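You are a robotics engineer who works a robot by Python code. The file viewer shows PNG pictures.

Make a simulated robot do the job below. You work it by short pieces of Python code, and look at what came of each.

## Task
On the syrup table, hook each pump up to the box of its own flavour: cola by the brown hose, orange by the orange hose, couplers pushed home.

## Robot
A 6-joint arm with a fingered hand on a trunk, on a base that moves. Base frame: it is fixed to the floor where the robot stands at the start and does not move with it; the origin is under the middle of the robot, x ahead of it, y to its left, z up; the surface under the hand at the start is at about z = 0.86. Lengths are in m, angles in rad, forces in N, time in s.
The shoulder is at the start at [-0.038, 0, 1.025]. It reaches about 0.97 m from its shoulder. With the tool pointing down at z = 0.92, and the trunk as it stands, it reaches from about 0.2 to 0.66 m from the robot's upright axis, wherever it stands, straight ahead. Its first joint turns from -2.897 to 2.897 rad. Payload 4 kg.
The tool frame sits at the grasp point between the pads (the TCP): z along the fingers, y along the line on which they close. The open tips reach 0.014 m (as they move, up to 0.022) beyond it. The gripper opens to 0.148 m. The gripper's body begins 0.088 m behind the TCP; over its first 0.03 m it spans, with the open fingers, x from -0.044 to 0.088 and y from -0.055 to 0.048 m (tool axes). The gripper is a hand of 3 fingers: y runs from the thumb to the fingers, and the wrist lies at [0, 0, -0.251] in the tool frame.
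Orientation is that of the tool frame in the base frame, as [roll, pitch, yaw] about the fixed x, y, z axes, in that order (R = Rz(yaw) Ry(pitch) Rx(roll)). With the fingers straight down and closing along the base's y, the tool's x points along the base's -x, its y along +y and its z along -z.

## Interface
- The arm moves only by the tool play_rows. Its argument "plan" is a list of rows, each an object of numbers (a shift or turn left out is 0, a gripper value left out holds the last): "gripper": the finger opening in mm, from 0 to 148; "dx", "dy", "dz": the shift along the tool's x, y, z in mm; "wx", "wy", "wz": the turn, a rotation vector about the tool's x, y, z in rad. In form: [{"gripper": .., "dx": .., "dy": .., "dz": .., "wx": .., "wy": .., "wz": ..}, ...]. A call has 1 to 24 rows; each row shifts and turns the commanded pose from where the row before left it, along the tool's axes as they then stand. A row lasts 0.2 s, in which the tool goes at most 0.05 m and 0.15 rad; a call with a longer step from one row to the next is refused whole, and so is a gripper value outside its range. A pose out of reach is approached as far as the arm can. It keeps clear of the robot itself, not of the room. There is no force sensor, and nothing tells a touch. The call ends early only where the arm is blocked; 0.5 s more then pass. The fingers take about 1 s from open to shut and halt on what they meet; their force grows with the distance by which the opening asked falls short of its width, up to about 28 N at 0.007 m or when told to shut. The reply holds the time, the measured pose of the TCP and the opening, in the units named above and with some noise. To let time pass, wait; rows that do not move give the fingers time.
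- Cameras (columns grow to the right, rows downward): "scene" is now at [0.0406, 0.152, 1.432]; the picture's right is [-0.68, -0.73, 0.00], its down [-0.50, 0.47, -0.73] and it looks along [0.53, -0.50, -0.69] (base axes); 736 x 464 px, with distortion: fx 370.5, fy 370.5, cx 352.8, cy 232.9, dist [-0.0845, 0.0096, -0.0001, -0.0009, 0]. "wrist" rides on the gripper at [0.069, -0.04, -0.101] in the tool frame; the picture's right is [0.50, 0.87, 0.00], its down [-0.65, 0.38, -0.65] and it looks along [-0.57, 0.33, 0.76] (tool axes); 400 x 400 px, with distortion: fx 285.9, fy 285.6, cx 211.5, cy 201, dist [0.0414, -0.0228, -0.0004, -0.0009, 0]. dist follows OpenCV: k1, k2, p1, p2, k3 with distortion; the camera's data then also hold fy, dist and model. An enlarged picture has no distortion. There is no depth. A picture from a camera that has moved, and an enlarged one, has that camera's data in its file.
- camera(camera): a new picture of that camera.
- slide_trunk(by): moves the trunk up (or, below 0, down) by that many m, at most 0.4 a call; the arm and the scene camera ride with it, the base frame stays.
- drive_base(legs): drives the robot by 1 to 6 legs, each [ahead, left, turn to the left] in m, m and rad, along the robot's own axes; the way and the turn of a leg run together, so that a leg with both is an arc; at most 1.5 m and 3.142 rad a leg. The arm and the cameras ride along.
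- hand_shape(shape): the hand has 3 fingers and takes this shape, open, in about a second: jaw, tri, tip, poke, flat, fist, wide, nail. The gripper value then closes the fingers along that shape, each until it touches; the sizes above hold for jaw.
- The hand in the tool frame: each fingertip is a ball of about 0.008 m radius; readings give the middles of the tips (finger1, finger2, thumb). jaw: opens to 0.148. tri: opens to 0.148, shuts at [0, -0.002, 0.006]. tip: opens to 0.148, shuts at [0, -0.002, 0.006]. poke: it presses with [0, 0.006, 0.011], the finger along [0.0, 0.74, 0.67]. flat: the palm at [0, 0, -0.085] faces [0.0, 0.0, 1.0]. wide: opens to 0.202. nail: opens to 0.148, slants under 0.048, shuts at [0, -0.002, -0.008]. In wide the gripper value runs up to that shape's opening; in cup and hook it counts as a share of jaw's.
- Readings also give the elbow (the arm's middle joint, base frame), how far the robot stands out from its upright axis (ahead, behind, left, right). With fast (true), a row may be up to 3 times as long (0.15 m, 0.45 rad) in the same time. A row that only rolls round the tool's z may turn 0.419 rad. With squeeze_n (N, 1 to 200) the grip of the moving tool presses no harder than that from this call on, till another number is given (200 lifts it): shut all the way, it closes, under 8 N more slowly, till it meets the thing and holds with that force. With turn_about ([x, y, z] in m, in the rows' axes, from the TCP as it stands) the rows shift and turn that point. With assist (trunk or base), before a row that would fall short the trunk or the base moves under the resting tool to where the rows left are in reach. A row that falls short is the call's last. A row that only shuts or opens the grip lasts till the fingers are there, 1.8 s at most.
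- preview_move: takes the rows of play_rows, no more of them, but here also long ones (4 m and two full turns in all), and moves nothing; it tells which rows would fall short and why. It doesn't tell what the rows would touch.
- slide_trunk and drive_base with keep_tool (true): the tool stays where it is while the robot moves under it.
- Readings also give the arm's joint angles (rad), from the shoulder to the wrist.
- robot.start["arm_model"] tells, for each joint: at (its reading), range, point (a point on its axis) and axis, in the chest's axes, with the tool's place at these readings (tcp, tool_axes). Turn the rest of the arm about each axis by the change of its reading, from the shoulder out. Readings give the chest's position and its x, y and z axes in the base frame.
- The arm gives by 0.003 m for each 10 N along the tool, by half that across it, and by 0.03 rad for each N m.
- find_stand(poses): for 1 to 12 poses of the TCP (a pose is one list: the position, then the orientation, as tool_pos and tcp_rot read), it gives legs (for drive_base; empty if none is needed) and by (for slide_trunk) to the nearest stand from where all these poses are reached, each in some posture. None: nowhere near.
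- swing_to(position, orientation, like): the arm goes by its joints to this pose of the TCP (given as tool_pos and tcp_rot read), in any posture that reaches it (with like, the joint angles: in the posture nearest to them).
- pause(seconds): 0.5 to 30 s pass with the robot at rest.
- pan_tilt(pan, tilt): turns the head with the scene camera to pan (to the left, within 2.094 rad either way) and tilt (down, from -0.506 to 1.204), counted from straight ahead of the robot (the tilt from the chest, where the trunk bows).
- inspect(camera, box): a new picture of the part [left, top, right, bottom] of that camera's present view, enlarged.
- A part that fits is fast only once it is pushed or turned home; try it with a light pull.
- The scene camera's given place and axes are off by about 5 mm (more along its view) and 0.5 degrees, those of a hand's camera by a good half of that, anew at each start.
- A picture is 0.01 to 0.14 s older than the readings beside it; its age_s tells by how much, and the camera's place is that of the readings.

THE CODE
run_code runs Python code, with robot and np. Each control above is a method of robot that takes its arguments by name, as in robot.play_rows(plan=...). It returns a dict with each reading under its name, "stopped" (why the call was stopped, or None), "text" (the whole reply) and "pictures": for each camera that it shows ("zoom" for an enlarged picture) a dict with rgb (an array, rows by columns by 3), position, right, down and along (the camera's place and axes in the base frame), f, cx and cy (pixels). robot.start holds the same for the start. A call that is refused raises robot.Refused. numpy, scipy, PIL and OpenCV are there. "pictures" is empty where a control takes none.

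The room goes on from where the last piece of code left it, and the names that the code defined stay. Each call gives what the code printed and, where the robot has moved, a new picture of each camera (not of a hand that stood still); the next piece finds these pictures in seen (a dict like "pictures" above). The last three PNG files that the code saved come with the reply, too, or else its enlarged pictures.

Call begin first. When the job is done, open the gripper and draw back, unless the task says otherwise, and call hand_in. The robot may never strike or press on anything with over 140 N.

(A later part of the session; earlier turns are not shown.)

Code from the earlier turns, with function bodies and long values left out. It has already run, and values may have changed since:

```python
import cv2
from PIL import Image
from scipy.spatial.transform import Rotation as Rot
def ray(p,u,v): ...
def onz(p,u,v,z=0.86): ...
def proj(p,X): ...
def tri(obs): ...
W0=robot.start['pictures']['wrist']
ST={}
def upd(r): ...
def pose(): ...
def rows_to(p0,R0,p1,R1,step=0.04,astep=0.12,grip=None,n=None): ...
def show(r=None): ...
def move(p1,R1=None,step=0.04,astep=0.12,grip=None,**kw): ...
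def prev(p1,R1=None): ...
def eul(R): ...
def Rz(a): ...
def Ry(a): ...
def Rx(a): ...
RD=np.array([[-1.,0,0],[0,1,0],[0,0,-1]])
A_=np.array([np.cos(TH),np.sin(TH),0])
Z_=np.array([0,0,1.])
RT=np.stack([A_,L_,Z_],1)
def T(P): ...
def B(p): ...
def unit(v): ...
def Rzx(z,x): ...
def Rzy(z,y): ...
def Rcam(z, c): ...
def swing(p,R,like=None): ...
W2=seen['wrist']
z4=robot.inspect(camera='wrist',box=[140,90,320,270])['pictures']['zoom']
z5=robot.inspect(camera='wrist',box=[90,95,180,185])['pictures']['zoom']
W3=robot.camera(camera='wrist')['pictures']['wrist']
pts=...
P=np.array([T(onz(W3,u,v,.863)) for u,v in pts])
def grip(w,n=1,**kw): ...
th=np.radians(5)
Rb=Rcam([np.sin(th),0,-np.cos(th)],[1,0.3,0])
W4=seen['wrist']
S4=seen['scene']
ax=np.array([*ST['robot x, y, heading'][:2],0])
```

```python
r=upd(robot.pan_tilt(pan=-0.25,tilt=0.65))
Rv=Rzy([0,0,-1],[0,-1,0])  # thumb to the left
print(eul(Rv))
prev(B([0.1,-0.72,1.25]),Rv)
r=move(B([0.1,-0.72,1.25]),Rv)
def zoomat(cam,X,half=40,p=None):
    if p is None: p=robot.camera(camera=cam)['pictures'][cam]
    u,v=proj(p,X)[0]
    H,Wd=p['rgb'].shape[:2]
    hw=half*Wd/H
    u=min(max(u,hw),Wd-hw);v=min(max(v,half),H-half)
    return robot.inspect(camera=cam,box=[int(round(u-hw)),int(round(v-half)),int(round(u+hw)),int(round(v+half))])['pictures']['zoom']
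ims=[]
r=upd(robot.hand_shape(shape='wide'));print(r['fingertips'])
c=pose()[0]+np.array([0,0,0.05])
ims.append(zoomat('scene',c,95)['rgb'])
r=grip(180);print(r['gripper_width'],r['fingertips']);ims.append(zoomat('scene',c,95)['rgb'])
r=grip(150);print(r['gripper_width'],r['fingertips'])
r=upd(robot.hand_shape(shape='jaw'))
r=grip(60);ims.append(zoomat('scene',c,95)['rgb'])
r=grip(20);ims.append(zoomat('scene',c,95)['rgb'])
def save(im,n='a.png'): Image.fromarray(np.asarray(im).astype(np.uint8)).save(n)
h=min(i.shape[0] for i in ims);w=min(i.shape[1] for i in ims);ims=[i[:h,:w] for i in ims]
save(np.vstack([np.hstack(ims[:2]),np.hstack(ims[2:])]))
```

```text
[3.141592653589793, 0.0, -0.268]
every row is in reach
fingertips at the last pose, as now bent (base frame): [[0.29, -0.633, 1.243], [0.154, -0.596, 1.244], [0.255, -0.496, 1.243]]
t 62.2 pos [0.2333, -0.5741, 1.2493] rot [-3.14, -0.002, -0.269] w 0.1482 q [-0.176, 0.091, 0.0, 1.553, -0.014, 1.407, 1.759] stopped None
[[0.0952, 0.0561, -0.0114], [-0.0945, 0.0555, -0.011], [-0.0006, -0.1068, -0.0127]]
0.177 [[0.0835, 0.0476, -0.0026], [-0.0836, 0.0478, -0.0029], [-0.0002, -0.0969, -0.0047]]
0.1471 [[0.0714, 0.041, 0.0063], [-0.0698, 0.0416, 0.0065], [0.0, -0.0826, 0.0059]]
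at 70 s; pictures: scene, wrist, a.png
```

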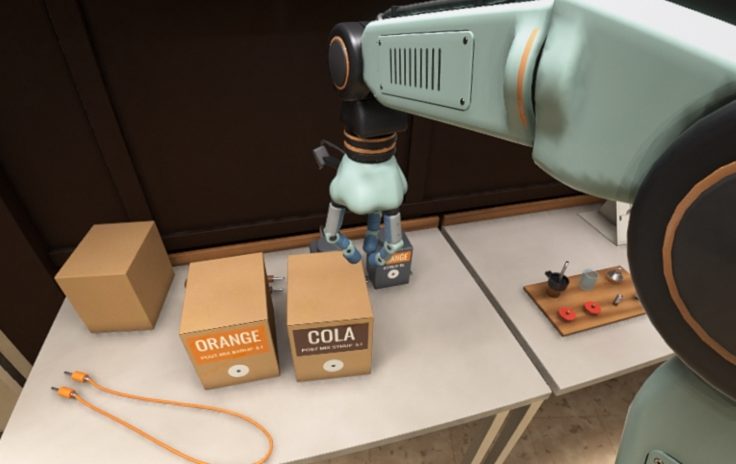

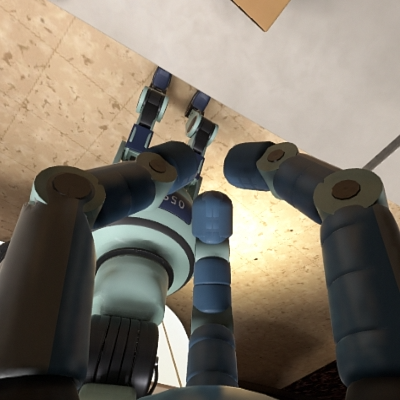

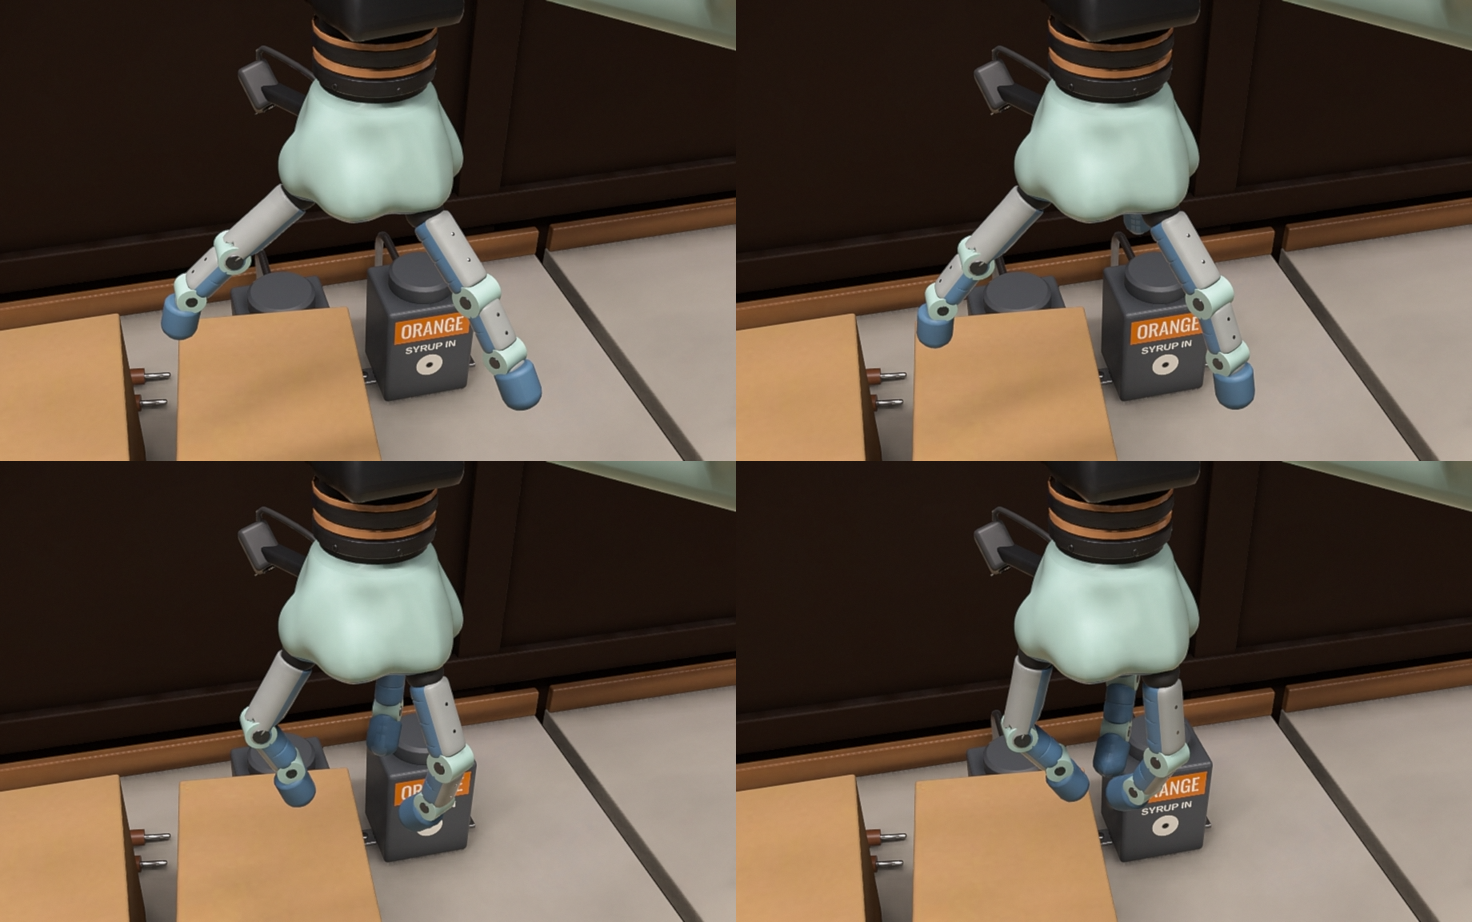

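```python
from scipy.optimize import least_squares
AM=robot.start['arm_model'];q0=np.array(AM['at']);PT=np.array(AM['point']);AX=np.array(AM['axis']);RG=np.array(AM['range'])
def chest():
    return np.array(ST['chest position']),np.array(ST['chest axes']).T
def fk(q,ch=None):
    cp,cR=ch if ch is not None else chest()
    R=np.eye(3);t=np.zeros(3);pts=[]
    for i in range(7):
        pts.append(R@PT[i]+t)
        if i==2: continue
        Ri=Rot.from_rotvec(unit(AX[i])*(q[i]-q0[i])).as_matrix()
        t=R@(PT[i]-Ri@PT[i])+t;R=R@Ri
    p=R@np.array(AM['tcp'])+t;Rt=R@np.array(AM['tool_axes']).T
    return cp+cR@p,cR@Rt,[cp+cR@x for x in pts]
p,R,pts=fk(ST['joint angles']);print(p,pose()[0],Rot.from_matrix(R.T@pose()[1]).as_rotvec(),pts[3],ST['elbow'])
def ik(p,R,qi=None,ch=None):
    qi=np.array(ST['joint angles'] if qi is None else qi,float);idx=[0,1,3,4,5,6]
    def f(x):
        q=np.zeros(7);q[idx]=x;pp,RR,_=fk(q,ch)
        return np.r_[pp-p,0.3*Rot.from_matrix(RR.T@R).as_rotvec()]
    s=least_squares(f,np.clip(qi[idx],RG[idx,0]+1e-3,RG[idx,1]-1e-3),bounds=(RG[idx,0],RG[idx,1]))
    q=np.zeros(7);q[idx]=s.x;return q,np.linalg.norm(s.fun)
def iks(p,R,ch=None):
    out=[]
    for q5 in (-2.5,-1.2,0,1.2,2.5):
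        for q6 in (-1,1):
            for q7 in (-2,0,2):
                q,e=ik(p,R,[0,0.5,0,1.4,q5,q6,q7],ch)
                if e<1e-3 and not any(np.abs(q-o).max()<0.05 for o in out): out.append(q)
    return out
def disc(z,c=None,dbg=False):
    im=z['rgb'].astype(float);g=im.min(2)
    H,Wd=g.shape
    if c is None:c=(Wd/2,H/2)
    gs=cv2.GaussianBlur(g,(0,0),1.2)
    thr,_=cv2.threshold(gs.astype(np.uint8),0,255,cv2.THRESH_OTSU)
    best=None
    for t in np.linspace(gs.min(),gs.max(),14)[3:-2]:
        m=(gs>t).astype(np.uint8)
        cs,hi=cv2.findContours(m,cv2.RETR_CCOMP,cv2.CHAIN_APPROX_NONE)
        for k,cn in enumerate(cs):
            if hi[0][k][3]!=-1 or hi[0][k][2]==-1 or len(cn)<80: continue
            e=cv2.fitEllipse(cn);(ex,ey),(a,b),an=e
            P=(cn[:,0]-[ex,ey])@Rz(np.radians(an))[:2,:2]
            res=np.std(np.sqrt((P[:,0]/(a/2))**2+(P[:,1]/(b/2))**2))
            if res<0.03 and min(a,b)>25 and (best is None or res<best[0]): best=(res,e)
    return best
SOCK=dict(ob=B([0.183,-0.481,0.905]),cb=B([0.15,-0.671,0.905]),op=B([0.383,-0.877,0.905]))
CAL=[]
def calview():
    p=robot.camera(camera='wrist')['pictures']['wrist']
    for n,X in SOCK.items():
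        u,v=proj(p,X)[0];d=np.dot(X-p['position'],p['along'])
        half=max(30,286*0.04/d)
        if d<0.05 or not(half<u<400-half and half<v<400-half): continue
        z=zoomat('wrist',X,half,p);b=disc(z)
        if b: CAL.append((n,{k:x for k,x in z.items() if k!='rgb'},b[1][0],b[1][1]));print(n,np.round(b[0],3),np.round(b[1][0],1),np.round(b[1][1],1))
def Rlook(d,up):
    # tool orientation for which the wrist camera looks along d, picture-up toward up (table frame)
    d=unit(d);up=np.array(up,float);dn=-unit(up-d*(up@d));rt=np.cross(dn,d)
    Cw=RT@np.stack([rt,dn,d],1)
    Ct=RD.T@np.stack([W0['right'],W0['down'],W0['along']],1)
    U,_,V=np.linalg.svd(Cw@Ct.T);return U@V
CAMT=np.array([0.069,-0.04,-0.101])
def lookpose(cam,tgt,up):
    R=Rlook(np.array(tgt)-np.array(cam),up);return B(cam)-R@CAMT,R
grip(148)
views=[([0.0,-0.60,1.25],[0.17,-0.60,0.905],[-1,0,0.0]),([0.0,-0.78,1.25],[0.2,-0.72,0.905],[-1,0.6,0]),([0.02,-0.88,1.25],[0.25,-0.78,0.905],[-0.3,1,0]),([0.0,-0.5,1.25],[0.2,-0.62,0.905],[-0.3,-1,0])]
for v in views:
    p,R=lookpose(*v);print(T(p),RT.T@R[:,2],[np.round(q,2) for q in iks(p,R)])
```

```text
[ 0.2344 -0.5745  1.2493] [ 0.2331 -0.5741  1.2491] [ 0.0008  0.0017 -0.0009] [-0.1113 -0.5459  1.5192] [-0.1107, -0.5468, 1.5194]
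[ 0.0516 -0.5998  1.1321] [-0.2531  0.0011 -0.9674] [array([-0.41,  0.29,  0.  ,  1.65,  0.07,  1.35, -0.65])]
[ 0.0596 -0.7572  1.1382] [-0.1027  0.5089 -0.8547] [array([ 0.22,  0.16,  0.  ,  1.9 , -2.6 , -1.28,  2.11]), array([ 0.22,  0.16,  0.  ,  1.9 ,  0.54,  1.28, -1.04])]
[ 0.0876 -0.8443  1.1464] [ 0.1953  0.7953 -0.5739] [array([ 0.6 ,  0.3 ,  0.  ,  1.92, -2.2 , -1.42,  2.07]), array([ 0.6 ,  0.3 ,  0.  ,  1.92,  0.94,  1.42, -1.07])]
[ 0.0595 -0.5424  1.1441] [ 0.1284 -0.8244 -0.5513] [array([-0.9 ,  0.65,  0.  ,  1.38, -0.73,  1.82, -1.02]), array([-0.9 ,  0.65,  0.  ,  1.38,  2.41, -1.82,  2.12])]
at 71 s; pictures: scene, wrist
```

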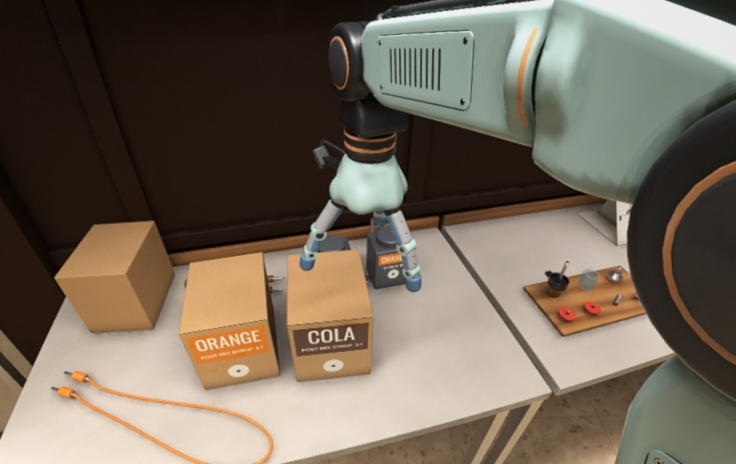

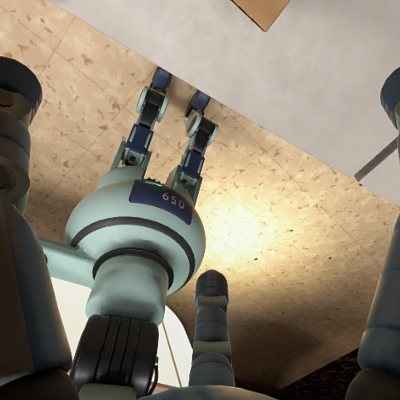

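```python
views=[([0.0,-0.60,1.27],[0.17,-0.60,0.905],[-1,0,0.0]),([0.0,-0.78,1.27],[0.2,-0.72,0.905],[-1,0.6,0]),([0.0,-0.88,1.28],[0.25,-0.78,0.905],[-0.3,1,0]),([-0.03,-0.85,1.2],[0.3,-0.80,0.905],[-1,0,0]),([-0.08,-0.55,1.13],[0.2,-0.56,0.905],[-1,0,0]),([-0.02,-0.5,1.28],[0.2,-0.62,0.905],[-0.3,-1,0])]
keep=[]
for v in views:
    p,R=lookpose(*v);q,e=ik(p,R);print(T(p),q,e)
    if e>1e-3: continue
    move(p,R);calview();keep.append(robot.camera(camera='wrist')['pictures']['wrist'])
save(np.vstack([np.hstack([k['rgb'] for k in keep[:3]]),np.hstack([k['rgb'] for k in (keep+keep)[3:6]])]))
```

```text
[ 0.049  -0.5998  1.151 ] [-0.4089  0.2844  0.      1.6084  0.0777  1.4195 -0.648 ] 4.0041974633737055e-13
t 76.3 pos [0.217, -0.4492, 1.1507] rot [-3.001, -0.243, 2.328] w 0.1474 q [-0.405, 0.288, 0.0, 1.6, 0.08, 1.426, -0.651] stopped None
ob 0.005 [219.4 236.1] [ 86.3 206.6]
cb 0.006 [201.3 230.5] [ 80.7 205.3]
[ 0.0569 -0.758   1.1567] [ 0.2182  0.1486  0.      1.8613  0.5151  1.3366 -0.9917] 5.151029505394867e-10
t 78.0 pos [0.1843, -0.6019, 1.1583] rot [2.942, -0.502, 1.94] w 0.1474 q [0.216, 0.145, 0.0, 1.857, 0.513, 1.335, -0.99] stopped None
ob 0.007 [239.8 212.3] [ 67.  202.7]
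cb 0.006 [233.5 219.9] [ 67.4 196.9]
[ 0.0679 -0.8466  1.1759] [ 0.6309  0.2165  0.      1.9424  0.9128  1.4658 -1.0321] 2.1565191992347153e-08
t 79.6 pos [0.168, -0.6912, 1.1751] rot [2.787, -0.892, 1.493] w 0.1474 q [0.632, 0.215, 0.0, 1.944, 0.909, 1.463, -1.028] stopped None
cb 0.007 [223.9 198.5] [ 56.8 191.5]
op 0.005 [219.1 207.4] [ 83.6 115.8]
[ 0.0613 -0.8347  1.1106] [ 0.233   0.0284  0.      2.0702  0.2737  0.8906 -1.4257] 4.295280718701908e-12
t 82.2 pos [0.1652, -0.6754, 1.1112] rot [2.931, 0.014, 2.344] w 0.1472 q [0.232, 0.028, 0.0, 2.07, 0.279, 0.895, -1.433] stopped None
cb 0.005 [217.7 241.3] [ 94.3 215.3]
op 0.005 [204.  230.2] [ 97.2 119.6]
[ 0.0165 -0.5536  1.045 ] [-0.6839  0.1919  0.      2.0938 -0.3212  0.6975 -0.126 ] 5.412381129280308e-12
t 84.3 pos [0.2006, -0.3933, 1.0444] rot [3.091, 0.188, 2.343] w 0.1472 q [-0.689, 0.199, 0.0, 2.087, -0.34, 0.7, -0.101] stopped None
ob 0.003 [217.2 238.3] [158.7 213.9]
cb 0.003 [204.  239.5] [153.8 221. ]
[ 0.0405 -0.5396  1.1736] [-0.9322  0.5761  0.      1.4067 -0.7204  1.8498 -1.024 ] 1.5378811807629243e-08
t 87.2 pos [0.2237, -0.3889, 1.1724] rot [-2.197, -0.266, -3.046] w 0.1471 q [-0.93, 0.574, 0.0, 1.412, -0.723, 1.845, -1.028] stopped None
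ob 0.004 [183.  222.9] [ 97.6 210.5]
cb 0.006 [177.4 213.6] [ 80.5 184.7]
at 87 s; pictures: scene, wrist, a.png
```

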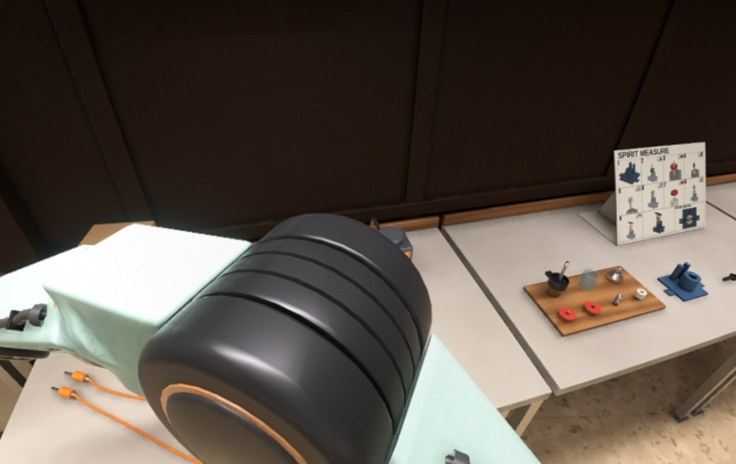

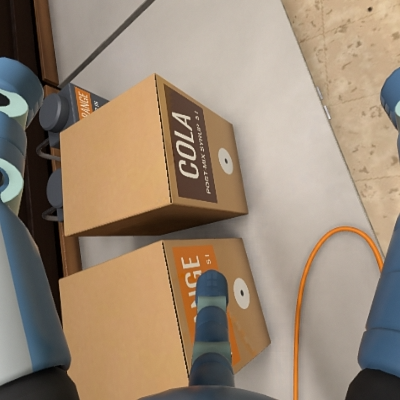

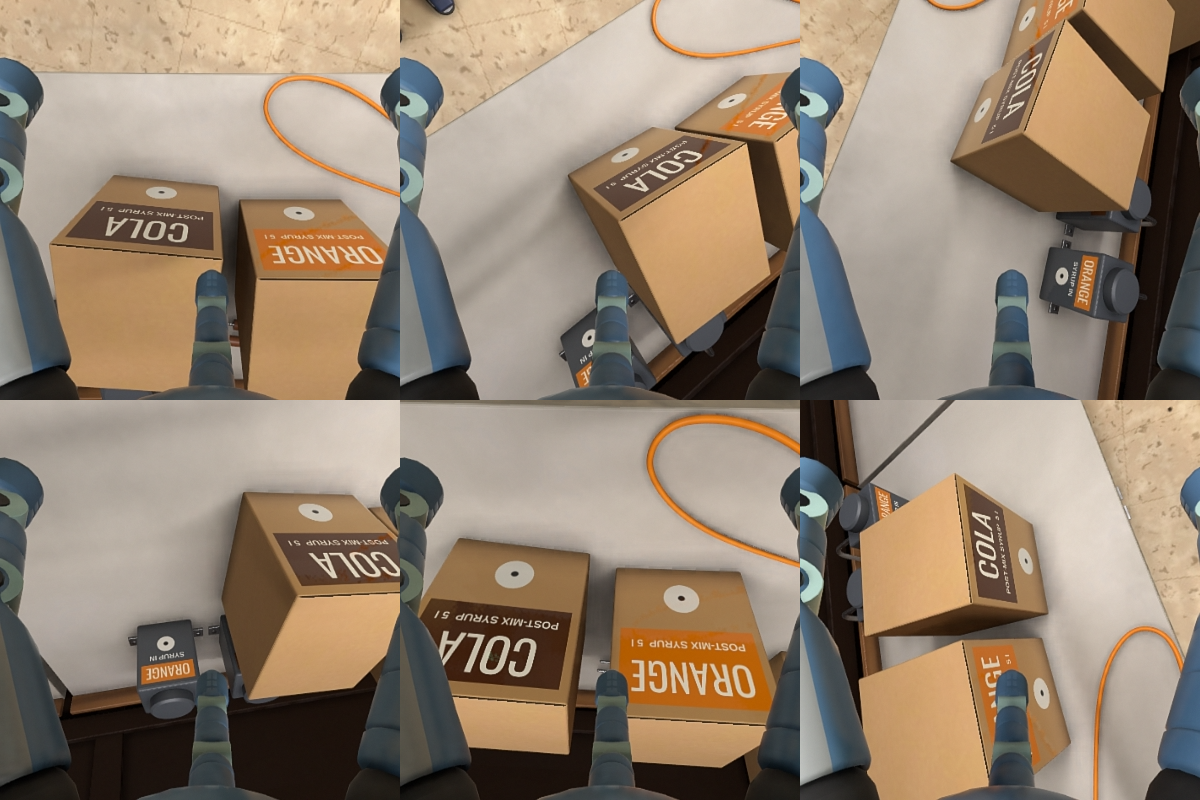

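```python
def corr(p,c):
    q=dict(p);C=np.stack([p['right'],p['down'],p['along']],1)
    U,_,V=np.linalg.svd(C);C=U@V
    q['position']=np.array(p['position'])+C@c[:3];C=C@Rot.from_rotvec(c[3:6]).as_matrix()
    q['right'],q['down'],q['along']=C[:,0],C[:,1],C[:,2];return q
def ellc(p,X,n,r):
    C=np.stack([p['right'],p['down'],p['along']],0);K=np.array([[p['f'],0,p['cx']],[0,p.get('fy',p['f']),p['cy']],[0,0,1.]])
    e1=np.cross(Z_,n);H=K@C@np.stack([e1*r,Z_*r,X-p['position']],1)
    D=H@np.diag([1,1,-1.])@H.T;return D[:2,2]/D[2,2]
NRM=dict(ob=A_,op=A_,cb=RT@np.array([np.cos(-.115),np.sin(-.115),0]),cp=A_);RAD=dict(ob=.0215,cb=.0215,op=.015,cp=.015)
names=['ob','cb','op']
def res(x):
    c=x[:6];o=[c[:3]/0.003,c[3:]/0.005]
    for n,p,uv,_ in CAL:
        X=x[6+3*names.index(n):9+3*names.index(n)];q=corr(p,c)
        o.append((ellc(q,X,NRM[n],RAD[n])-uv)/p['f']/0.0015)
    return np.concatenate(o)
s=least_squares(res,np.r_[np.zeros(6),np.concatenate([SOCK[n] for n in names])])
CW=s.x[:6];print(CW,s.fun[6:]);print(np.sqrt(np.diag(np.linalg.inv(s.jac.T@s.jac))))
for i,n in enumerate(names): SOCK[n]=s.x[6+3*i:9+3*i];print(n,T(SOCK[n]))
print(CAL[0][1])
def cw(p): return corr(p,CW)
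K=[cw(k) for k in keep]
print('cola FR top',*(lambda r:(T(r[0]),r[1]))(tri([(K[0],50,243),(K[1],210,225),(K[2],223,133),(K[3],297,196),(K[5],155,74)])))
print('cola FL top',*(lambda r:(T(r[0]),r[1]))(tri([(K[0],222,259),(K[1],347,141),(K[2],268,20),(K[4],172,318),(K[5],176,205)])))
print('cola BR top',*(lambda r:(T(r[0]),r[1]))(tri([(K[1],273,346),(K[2],326,210),(K[3],250,298),(K[5],59,133),(cw(z4),331,286)])))
print('cola BL top',*(lambda r:(T(r[0]),r[1]))(tri([(K[1],370,274),(K[2],349,145),(K[4],169,353),(K[5],64,235),(cw(z4),27,251)])))
print('cola FR bot',*(lambda r:(T(r[0]),r[1]))(tri([(K[0],114,175),(K[1],168,176),(K[2],151,161),(K[3],244,92),(K[4],60,138),(K[5],233,123)])))
```

```text
[-0.0011 -0.0008  0.0006  0.0019  0.0017 -0.0028] [ 0.773  -0.5518  0.3602 -0.1115 -1.049  -0.3812 -2.1438  0.5305  2.1199
 -0.0543  0.0957 -0.135   0.6085 -0.886  -0.1555 -0.0418 -0.263   0.3431
 -0.0718  0.5466 -0.9226  0.2726  0.6273  0.2983]
[0.0014 0.0015 0.0013 0.0036 0.0033 0.0022 0.001  0.0006 0.0011 0.0007
 0.0004 0.0008 0.0053 0.0016 0.0044]
ob [ 0.1847 -0.4793  0.9112]
cb [ 0.1533 -0.6697  0.9105]
op [ 0.3768 -0.8761  0.9163]
{'position': array([ 0.1713, -0.437 ,  1.2703]), 'right': array([0.2683, 0.9634, 0.0024]), 'down': array([ 0.875 , -0.2447,  0.4178]), 'along': array([ 0.403 , -0.1099, -0.9086]), 'f': 1905.6, 'cx': -361.5, 'cy': 153.4, 'age_s': 0.066}
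cola FR top [ 0.1461 -0.7498  1.0464] [0.001, 0.0057, 0.0023, 0.0019, 0.0026]
cola FL top [ 0.1624 -0.59    1.0512] [0.0027, 0.0018, 0.0041, 0.0084, 0.0054]
cola BR top [ 0.3417 -0.77    1.0472] [0.004, 0.0028, 0.002, 0.0032, 0.0013]
cola BL top [ 0.3702 -0.6205  1.043 ] [0.0115, 0.0319, 0.006, 0.0029, 0.0149]
cola FR bot [ 0.1456 -0.7476  0.8628] [0.0003, 0.0023, 0.0002, 0.0001, 0.0017, 0.0028]
at 87 s; pictures: none, as the robot has not moved
```

```python
CB0=np.array([0.2525,-0.681]);CY0=-0.11
def dirv(y): return np.array([np.cos(y),np.sin(y),0])
def boxpose(c,yaw,z):
    return B(np.r_[c,z]-0.008*dirv(yaw)),Rzy([0,0,-1],dirv(yaw))
p,R=boxpose(CB0,CY0,1.16)
print(ik(p,R))
move(B([0.1,-0.62,1.22]),R)
move(p,R)
upd(robot.hand_shape(shape='wide'))
p,R=boxpose(CB0,CY0,1.06);move(p,R,step=0.03)
def boxcorners(c,yaw,z=1.048,hl=0.0985,hw=0.0785):
    d=dirv(yaw);e=np.cross(Z_,d)
    return [B(np.r_[c,z]+sa*hl*d+sb*hw*e) for sa,sb in((-1,-1),(-1,1),(1,1),(1,-1))]
def overlay(p,polys,scale=2,col=(0,255,0)):
    im=cv2.resize(p['rgb'],None,fx=scale,fy=scale,interpolation=cv2.INTER_CUBIC).copy()
    for P in polys:
        P=np.array(P);P=np.vstack([np.linspace(P[i],P[(i+1)%len(P)],20) for i in range(len(P))])
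        ok=(P-p['position'])@p['along']>0.03
        uv=(proj(p,P)+0.5)*scale-0.5
        for (u,v),o in zip(uv,ok):
            if o and abs(u)<5000 and abs(v)<5000: cv2.circle(im,(int(round(u)),int(round(v))),1,col,-1)
    return im
w=cw(robot.camera(camera='wrist')['pictures']['wrist'])
save(overlay(w,[boxcorners(CB0,CY0)]),'a.png')
save(zoomat('scene',pose()[0],90)['rgb'],'b.png')
```

```text
(array([-0.1923,  0.5511,  0.    ,  1.1092, -0.0176,  1.3916,  0.3125]), np.float64(2.7346669040073194e-09))
t 91.7 pos [0.2596, -0.4797, 1.2198] rot [-3.141, -0.004, 1.194] w 0.1471 q [-0.389, 0.176, 0.0, 1.532, -0.031, 1.347, 0.513] stopped None
t 93.2 pos [0.384, -0.5776, 1.1606] rot [-3.135, -0.003, 1.193] w 0.1471 q [-0.187, 0.56, 0.0, 1.093, -0.012, 1.405, 0.305] stopped None
t 95.3 pos [0.3847, -0.5747, 1.0584] rot [3.139, 0.008, 1.194] w 0.2015 q [-0.194, 0.618, 0.0, 1.286, -0.028, 1.148, 0.323] stopped None
at 95 s; pictures: scene, wrist, a.png, b.png
```

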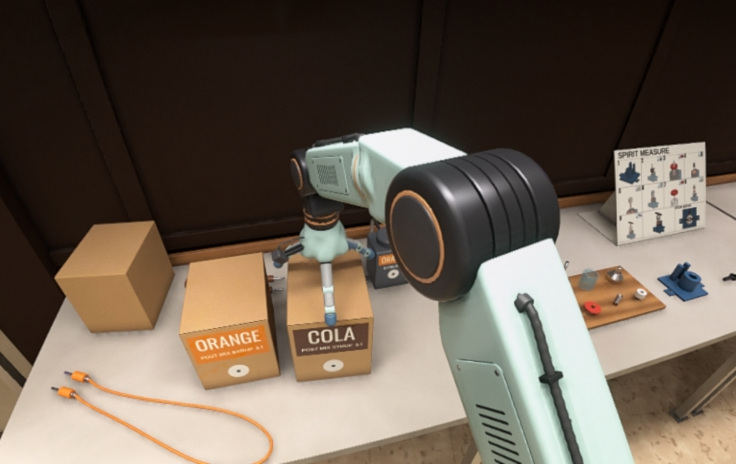

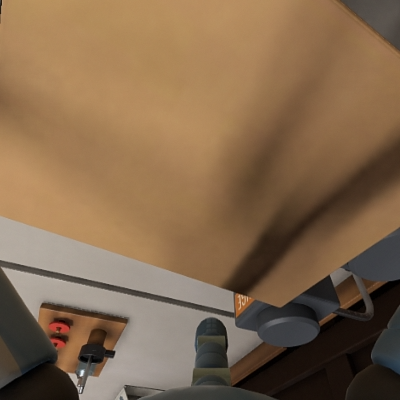

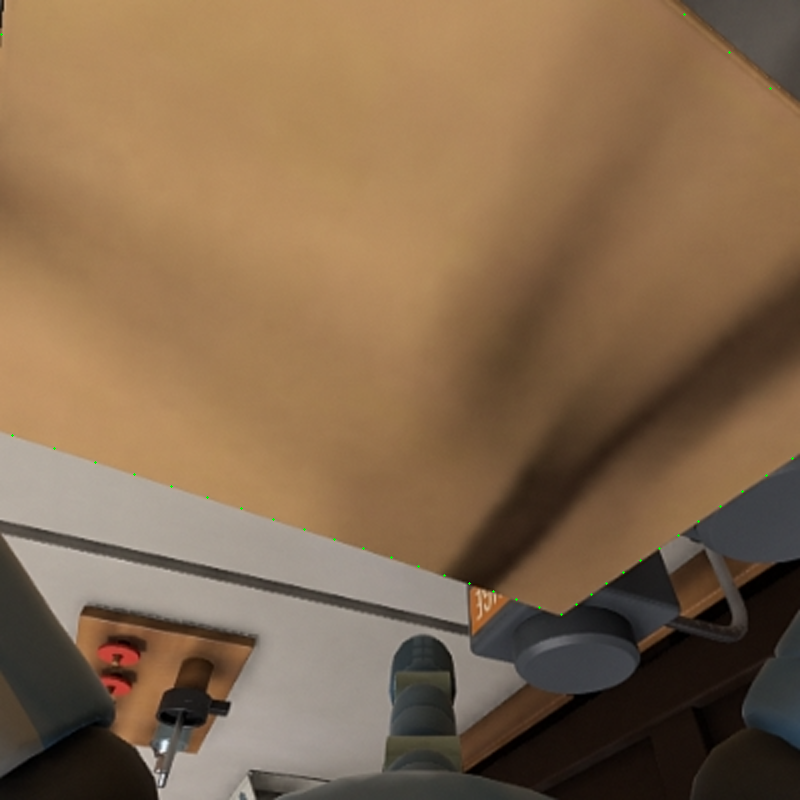

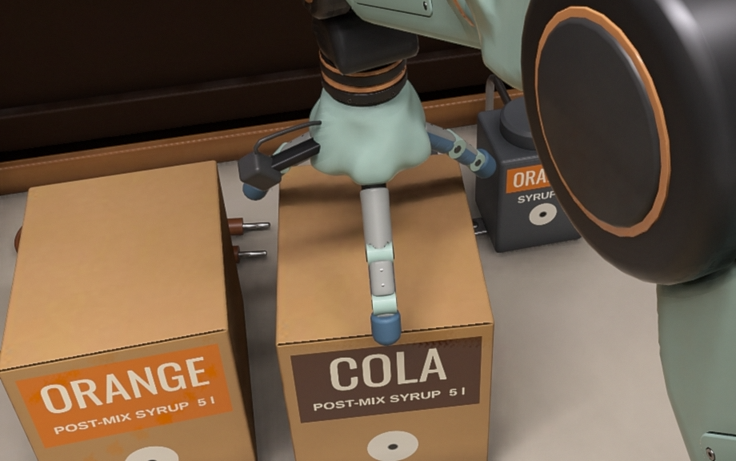

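```python
def cmdpose():
    r=robot.preview_move(plan=[dict(dx=0)]);return r
r=cmdpose();print(r)
def tipsT():
    p,R=pose();return np.array([T(p+R@np.array(f)) for f in ST['fingertips']])
p0_,R0_=pose();print([p0_+R0_@np.array(f) for f in ST['fingertips']])
p,R=boxpose(CB0,CY0,1.024);print(p)
move(p,R,step=0.012)
print(tipsT(),ST['fingertips'])
save(zoomat('scene',pose()[0],90)['rgb'],'b.png')
```

```text
{'stopped': None, 'text': 'every row is in reach\nfingertips at the last pose, as now bent (base frame): [[0.469, -0.508, 1.07], [0.4, -0.684, 1.072], [0.283, -0.535, 1.073]]', 'every row is in reach': '', 'fingertips at the last pose, as now bent (base frame)': [[0.469, -0.508, 1.07], [0.4, -0.684, 1.072], [0.283, -0.535, 1.073]], 'pictures': {}}
[array([ 0.4692, -0.5067,  1.0683]), array([ 0.4011, -0.6832,  1.0711]), array([ 0.2833, -0.5353,  1.0715])]
[ 0.3837 -0.5766  1.024 ]
t 96.3 pos [0.3835, -0.577, 1.0262] rot [3.135, -0.006, 1.195] w 0.2016 q [-0.185, 0.644, 0.0, 1.339, -0.016, 1.061, 0.309] stopped None
[[ 0.3086 -0.592   1.0389]
 [ 0.289  -0.781   1.0378]
 [ 0.1362 -0.6697  1.0389]] [[0.095, 0.0543, -0.0118], [-0.095, 0.0552, -0.0118], [-0.0008, -0.1087, -0.0134]]
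at 96 s; pictures: scene, wrist, b.png
```

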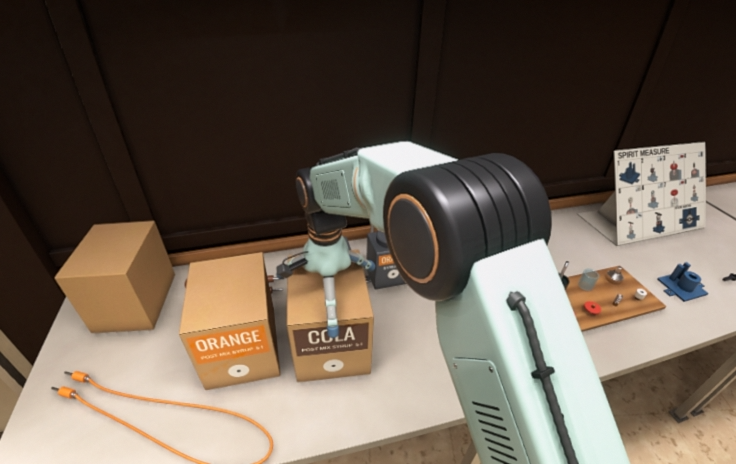

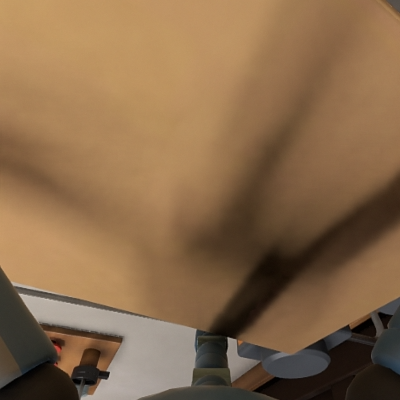

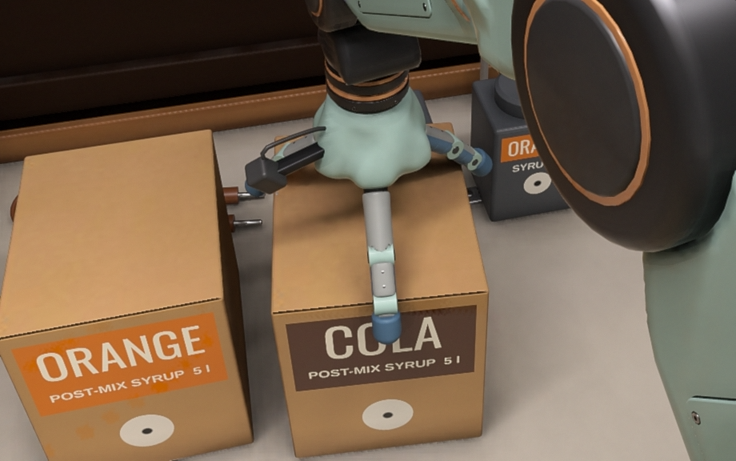

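```python
CMD={}
def sync():
    CMD['p'],CMD['R']=pose()
sync()
def move(p1=None,R1=None,step=0.04,astep=0.12,grip=None,quiet=False,**kw):
    p0,R0=CMD['p'],CMD['R']
    if R1 is None:R1=R0
    if p1 is None:p1=p0
    rows=rows_to(p0,R0,p1,R1,step,astep,grip)
    CMD['p'],CMD['R']=np.array(p1,float),R1
    for i in range(0,len(rows),24):
        r=upd(robot.play_rows(plan=rows[i:i+24],**kw))
        if r['stopped']: print('STOP',r['stopped'],r['text']);sync();break
    if not quiet: st()
    return r
def st():
    p,R=pose();print('t',ST['time'],'T',T(p),'err mm',np.round(RT.T@(p-CMD['p'])*1000,1),'rerr',np.round(RT.T@Rot.from_matrix(R@CMD['R'].T).as_rotvec(),3),'w',ST['gripper_width'],'q',np.round(ST['joint angles'],2))
def rel(d,**kw): return move(CMD['p']+RT@np.array(d,float),**kw)
def swing(p,R,like=None):
    kw={} if like is None else dict(like=[float(x) for x in like])
    r=upd(robot.swing_to(position=[float(x) for x in p],orientation=eul(R),**kw))
    CMD['p'],CMD['R']=np.array(p,float),R
    if r['stopped']: print('STOP',r['stopped']);sync()
    st();return r
rel([0,0,-0.005])
r=grip(160,squeeze_n=200);st();print(ST['fingertips']);print(tipsT())
r=grip(0);st();print(ST['fingertips']);print(tipsT())
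zA=zoomat('scene',B([0.16,-0.67,0.95]),80)
rel([0,0,0.008],step=0.004);print(ST['fingertips'])
zB=zoomat('scene',B([0.16,-0.67,0.95]),80)
save(np.hstack([zA['rgb'],zB['rgb']]))
```

```text
t 97.0 T [ 0.2441 -0.6804  1.0225] err mm [-0.4  0.2  1.3] rerr [ 0.003 -0.003  0.001] w 0.2021 q [-0.18  0.65  0.    1.35 -0.01  1.04  0.31]
t 97.9 T [ 0.2443 -0.6804  1.0243] err mm [-0.1  0.2  3.1] rerr [ 0.003 -0.003 -0.001] w 0.1971 q [-0.18  0.64  0.    1.35 -0.01  1.04  0.31]
[[0.0948, 0.0534, -0.0113], [-0.0941, 0.0535, -0.0106], [0.0004, -0.1043, -0.0106]]
[[ 0.3075 -0.5921  1.037 ]
 [ 0.2871 -0.7798  1.0346]
 [ 0.1405 -0.6688  1.0339]]
t 98.3 T [ 0.2443 -0.6804  1.0242] err mm [-0.1  0.2  3. ] rerr [ 0.002 -0.009 -0.001] w 0.1977 q [-0.18  0.64  0.    1.35 -0.02  1.04  0.31]
[[0.0948, 0.0534, -0.0113], [-0.0943, 0.0531, -0.0108], [0.0004, -0.1043, -0.0106]]
[[ 0.3075 -0.5921  1.0372]
 [ 0.2867 -0.78    1.035 ]
 [ 0.1405 -0.6687  1.0332]]
t 99.4 T [ 0.2438 -0.6803  1.0284] err mm [-0.7  0.2 -0.8] rerr [-0.006  0.002  0.   ] w 0.1961 q [-0.19  0.64  0.    1.34 -0.02  1.07  0.32]
[[0.0935, 0.0536, -0.0114], [-0.0921, 0.052, -0.0078], [0.0008, -0.1023, -0.0082]]
at 99 s; pictures: scene, wrist, a.png
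```

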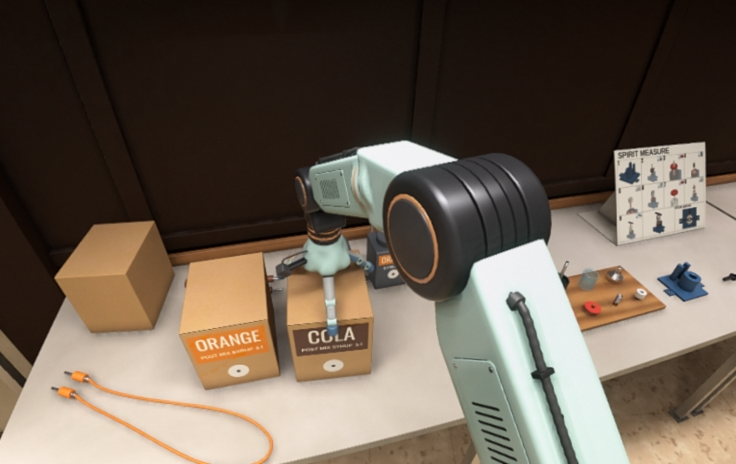

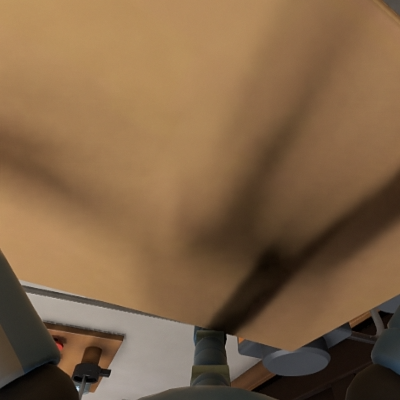

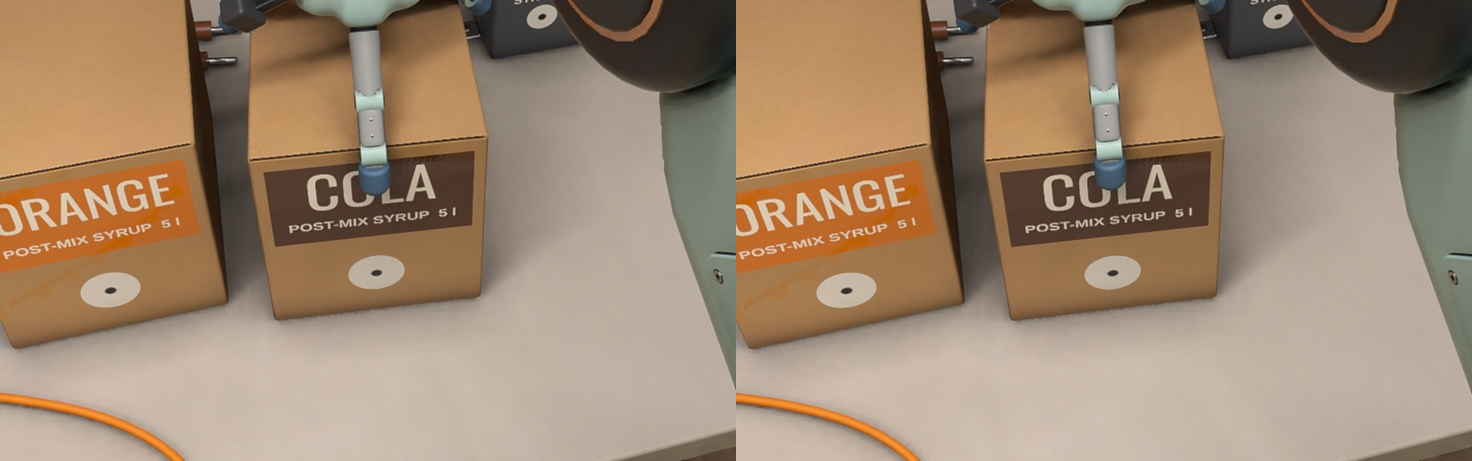

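```python
ims=[]
for i in range(4):
    rel([0,0,0.004],step=0.004);print(ST['fingertips'],tipsT()[:,2])
    z=zoomat('scene',B([0.16,-0.67,0.95]),80);ims.append(z['rgb'])
    if tipsT()[:,2].max()>1.044: break
save(np.hstack([ims[0],ims[-1]]))
```

```text
t 100.3 T [ 0.2435 -0.6813  1.0315] err mm [-0.9 -0.8 -1.7] rerr [-0.004  0.003  0.   ] w 0.1922 q [-0.19  0.64  0.    1.33 -0.02  1.08  0.31]
[[0.0919, 0.0539, -0.0095], [-0.0899, 0.0521, -0.0065], [-0.0005, -0.0997, -0.0077]] [1.0414 1.038  1.0388]
t 101.2 T [ 0.2432 -0.6809  1.0349] err mm [-1.3 -0.3 -2.3] rerr [-0.004  0.001  0.001] w 0.1889 q [-0.19  0.63  0.    1.34 -0.02  1.08  0.31]
[[0.0894, 0.0509, -0.0077], [-0.0877, 0.0498, -0.005], [-0.0005, -0.0981, -0.005]] [1.0431 1.04   1.0394]
t 102.1 T [ 0.2413 -0.6816  1.0364] err mm [-3.1 -1.1 -4.8] rerr [-0.005 -0.003 -0.001] w 0.1847 q [-0.19  0.62  0.    1.34 -0.02  1.07  0.31]
[[0.0893, 0.0498, -0.0073], [-0.086, 0.0479, -0.0047], [0.0003, -0.0952, -0.0031]] [1.0443 1.0415 1.0385]
at 102 s; pictures: scene, wrist, a.png
```

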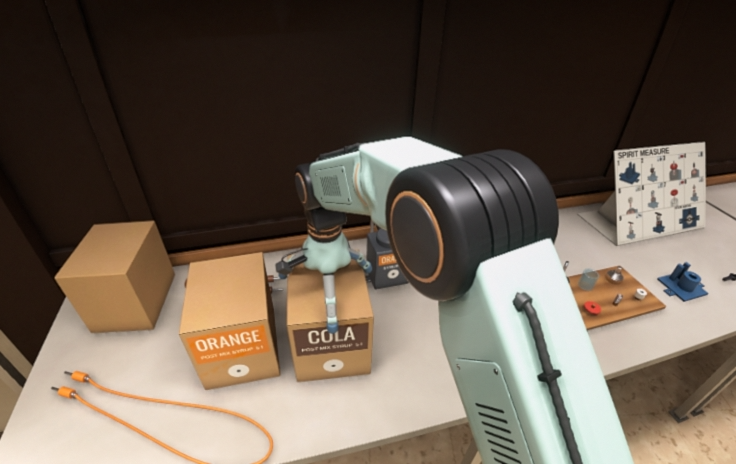

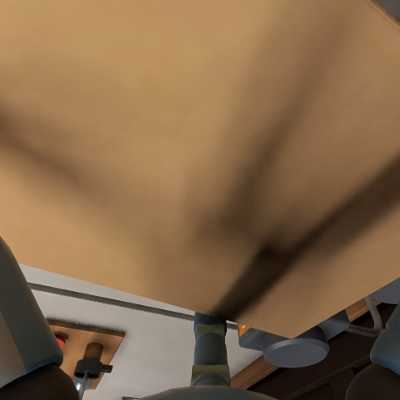

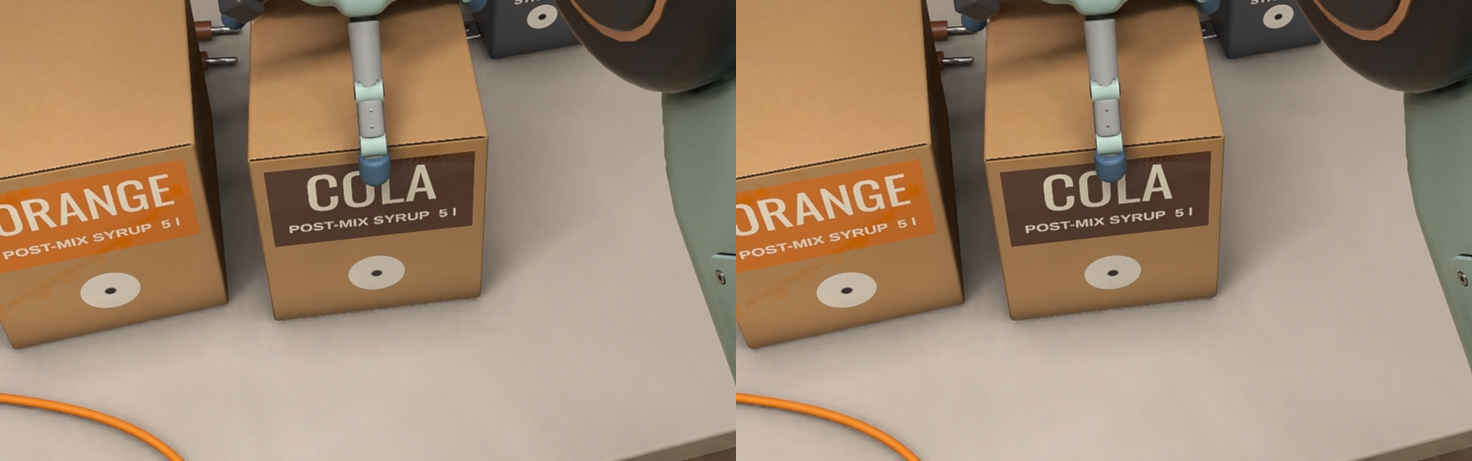

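```python
def zs(): return robot.inspect(camera='scene',box=[270,290,410,390])['pictures']['zoom']
za=zs();b=disc(za);print(b)
for i in range(3):
    rel([0,-0.004,0],step=0.004);print(ST['fingertips'],tipsT()[:,2])
    z=zs();b=disc(z);print(b[1][0] if b else None)
    if abs((RT.T@(pose()[0]-CMD['p']))[1])>0.006: break
save(np.hstack([za['rgb'],z['rgb']]))
```

```text
(np.float64(0.008282650296730542), ((338.0290832519531, 343.80584716796875), (55.04945373535156, 93.59954071044922), 81.869140625))
t 103.0 T [ 0.2423 -0.6823  1.0362] err mm [-2.1  2.3 -5. ] rerr [-0.007 -0.001 -0.004] w 0.1825 q [-0.19  0.62  0.    1.35 -0.02  1.07  0.31]
[[0.0908, 0.0491, -0.0074], [-0.0846, 0.0481, -0.0041], [0.0003, -0.0952, -0.0031]] [1.0439 1.0408 1.0385]
(340.0255126953125, 342.97943115234375)
t 103.8 T [ 0.2423 -0.6834  1.0375] err mm [-2.1  5.1 -3.7] rerr [-0.008 -0.002 -0.006] w 0.1812 q [-0.18  0.62  0.    1.35 -0.02  1.07  0.32]
[[0.0908, 0.0491, -0.0074], [-0.083, 0.0478, -0.0034], [0.0003, -0.0952, -0.0031]] [1.0452 1.0415 1.0397]
(341.79351806640625, 342.48779296875)
t 104.7 T [ 0.2424 -0.6845  1.0365] err mm [-2.   8.  -4.7] rerr [-0.012 -0.005 -0.014] w 0.1815 q [-0.18  0.62  0.    1.35 -0.03  1.07  0.32]
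[[0.0918, 0.0471, -0.0085], [-0.0808, 0.047, -0.002], [0.0005, -0.0965, -0.0039]] [1.0451 1.0395 1.0392]
(343.541748046875, 342.20941162109375)
at 105 s; pictures: scene, wrist, a.png
```

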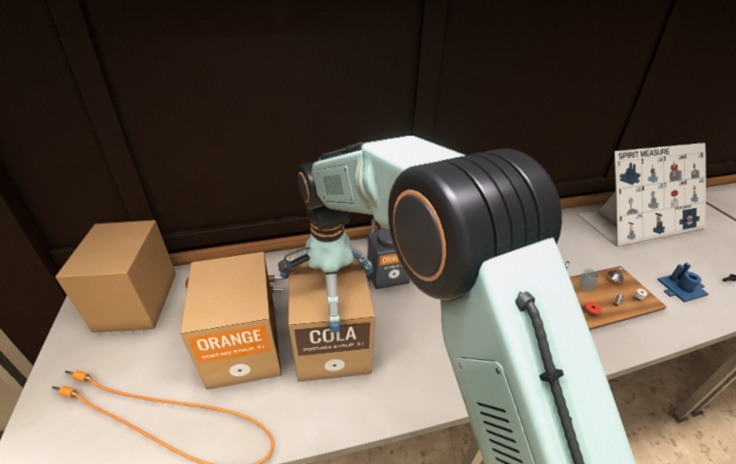

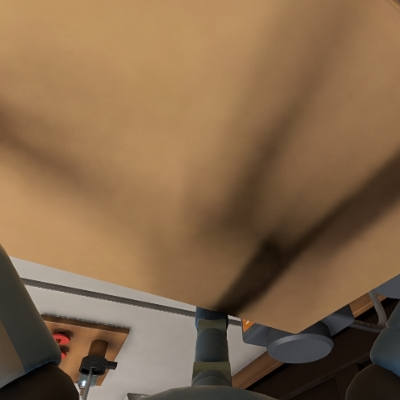

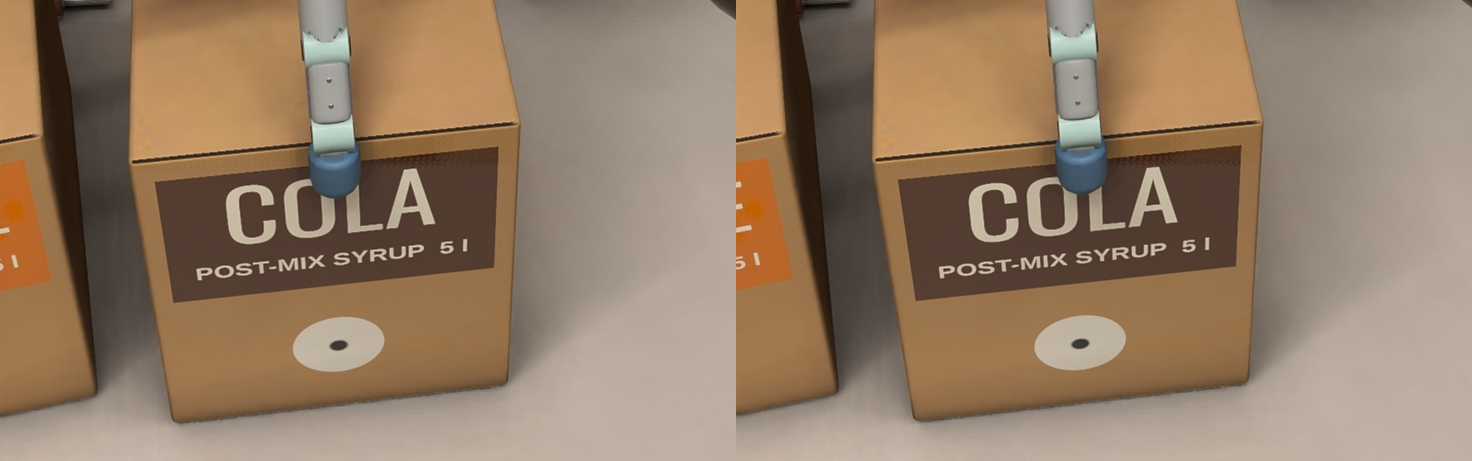

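```python
print({k:v for k,v in za.items() if k!='rgb'});print({k:v for k,v in z.items() if k!='rgb'});print(ST['chest position'],ST['chest axes'],ST['robot x, y, heading'])
rel([0,0.009,-0.003],step=0.005)
r=grip(202);st()
print(ST['chest position'],ST['chest axes'],ST['robot x, y, heading'])
z=zs();print(disc(z))
save(np.hstack([za['rgb'],z['rgb']]))
```

```text
{'position': array([-0.1018, -0.3669,  1.5738]), 'right': array([-0.4878, -0.8729,  0.0001]), 'down': array([-0.5286,  0.2953, -0.7958]), 'along': array([ 0.6947, -0.3883, -0.6055]), 'f': 1657.8, 'cx': 426.1, 'cy': -256.0, 'age_s': 0.09}
{'position': array([-0.101 , -0.3633,  1.5734]), 'right': array([-0.4876, -0.8731,  0.0024]), 'down': array([-0.5291,  0.2933, -0.7962]), 'along': array([ 0.6945, -0.3895, -0.605 ]), 'f': 1657.8, 'cx': 426.1, 'cy': -256.0, 'age_s': 0.078}
[-0.2442, -0.521, 1.1597] [[0.9623, -0.2562, -0.0909], [0.2571, 0.9664, -0.0025], [0.0885, -0.021, 0.9959]] [-0.2041, -0.536, -0.263]
t 105.4 T [ 0.2426 -0.684   1.0366] err mm [-1.9 -0.4 -1.6] rerr [-0.004 -0.007 -0.004] w 0.1816 q [-0.18  0.62  0.    1.35 -0.02  1.07  0.31]
t 106.6 T [ 0.2438 -0.6832  1.0361] err mm [-0.6  0.3 -2.1] rerr [ 0.001  0.006 -0.003] w 0.2019 q [-0.18  0.63  0.    1.33 -0.01  1.09  0.3 ]
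[-0.2449, -0.5237, 1.1608] [[0.9623, -0.2563, -0.0912], [0.2574, 0.9663, 0.0], [0.0881, -0.0235, 0.9958]] [-0.2041, -0.5361, -0.263]
(np.float64(0.008291386732425453), ((342.5462646484375, 343.85394287109375), (53.13901138305664, 91.88392639160156), 81.1789779663086))
at 107 s; pictures: scene, wrist, a.png
```

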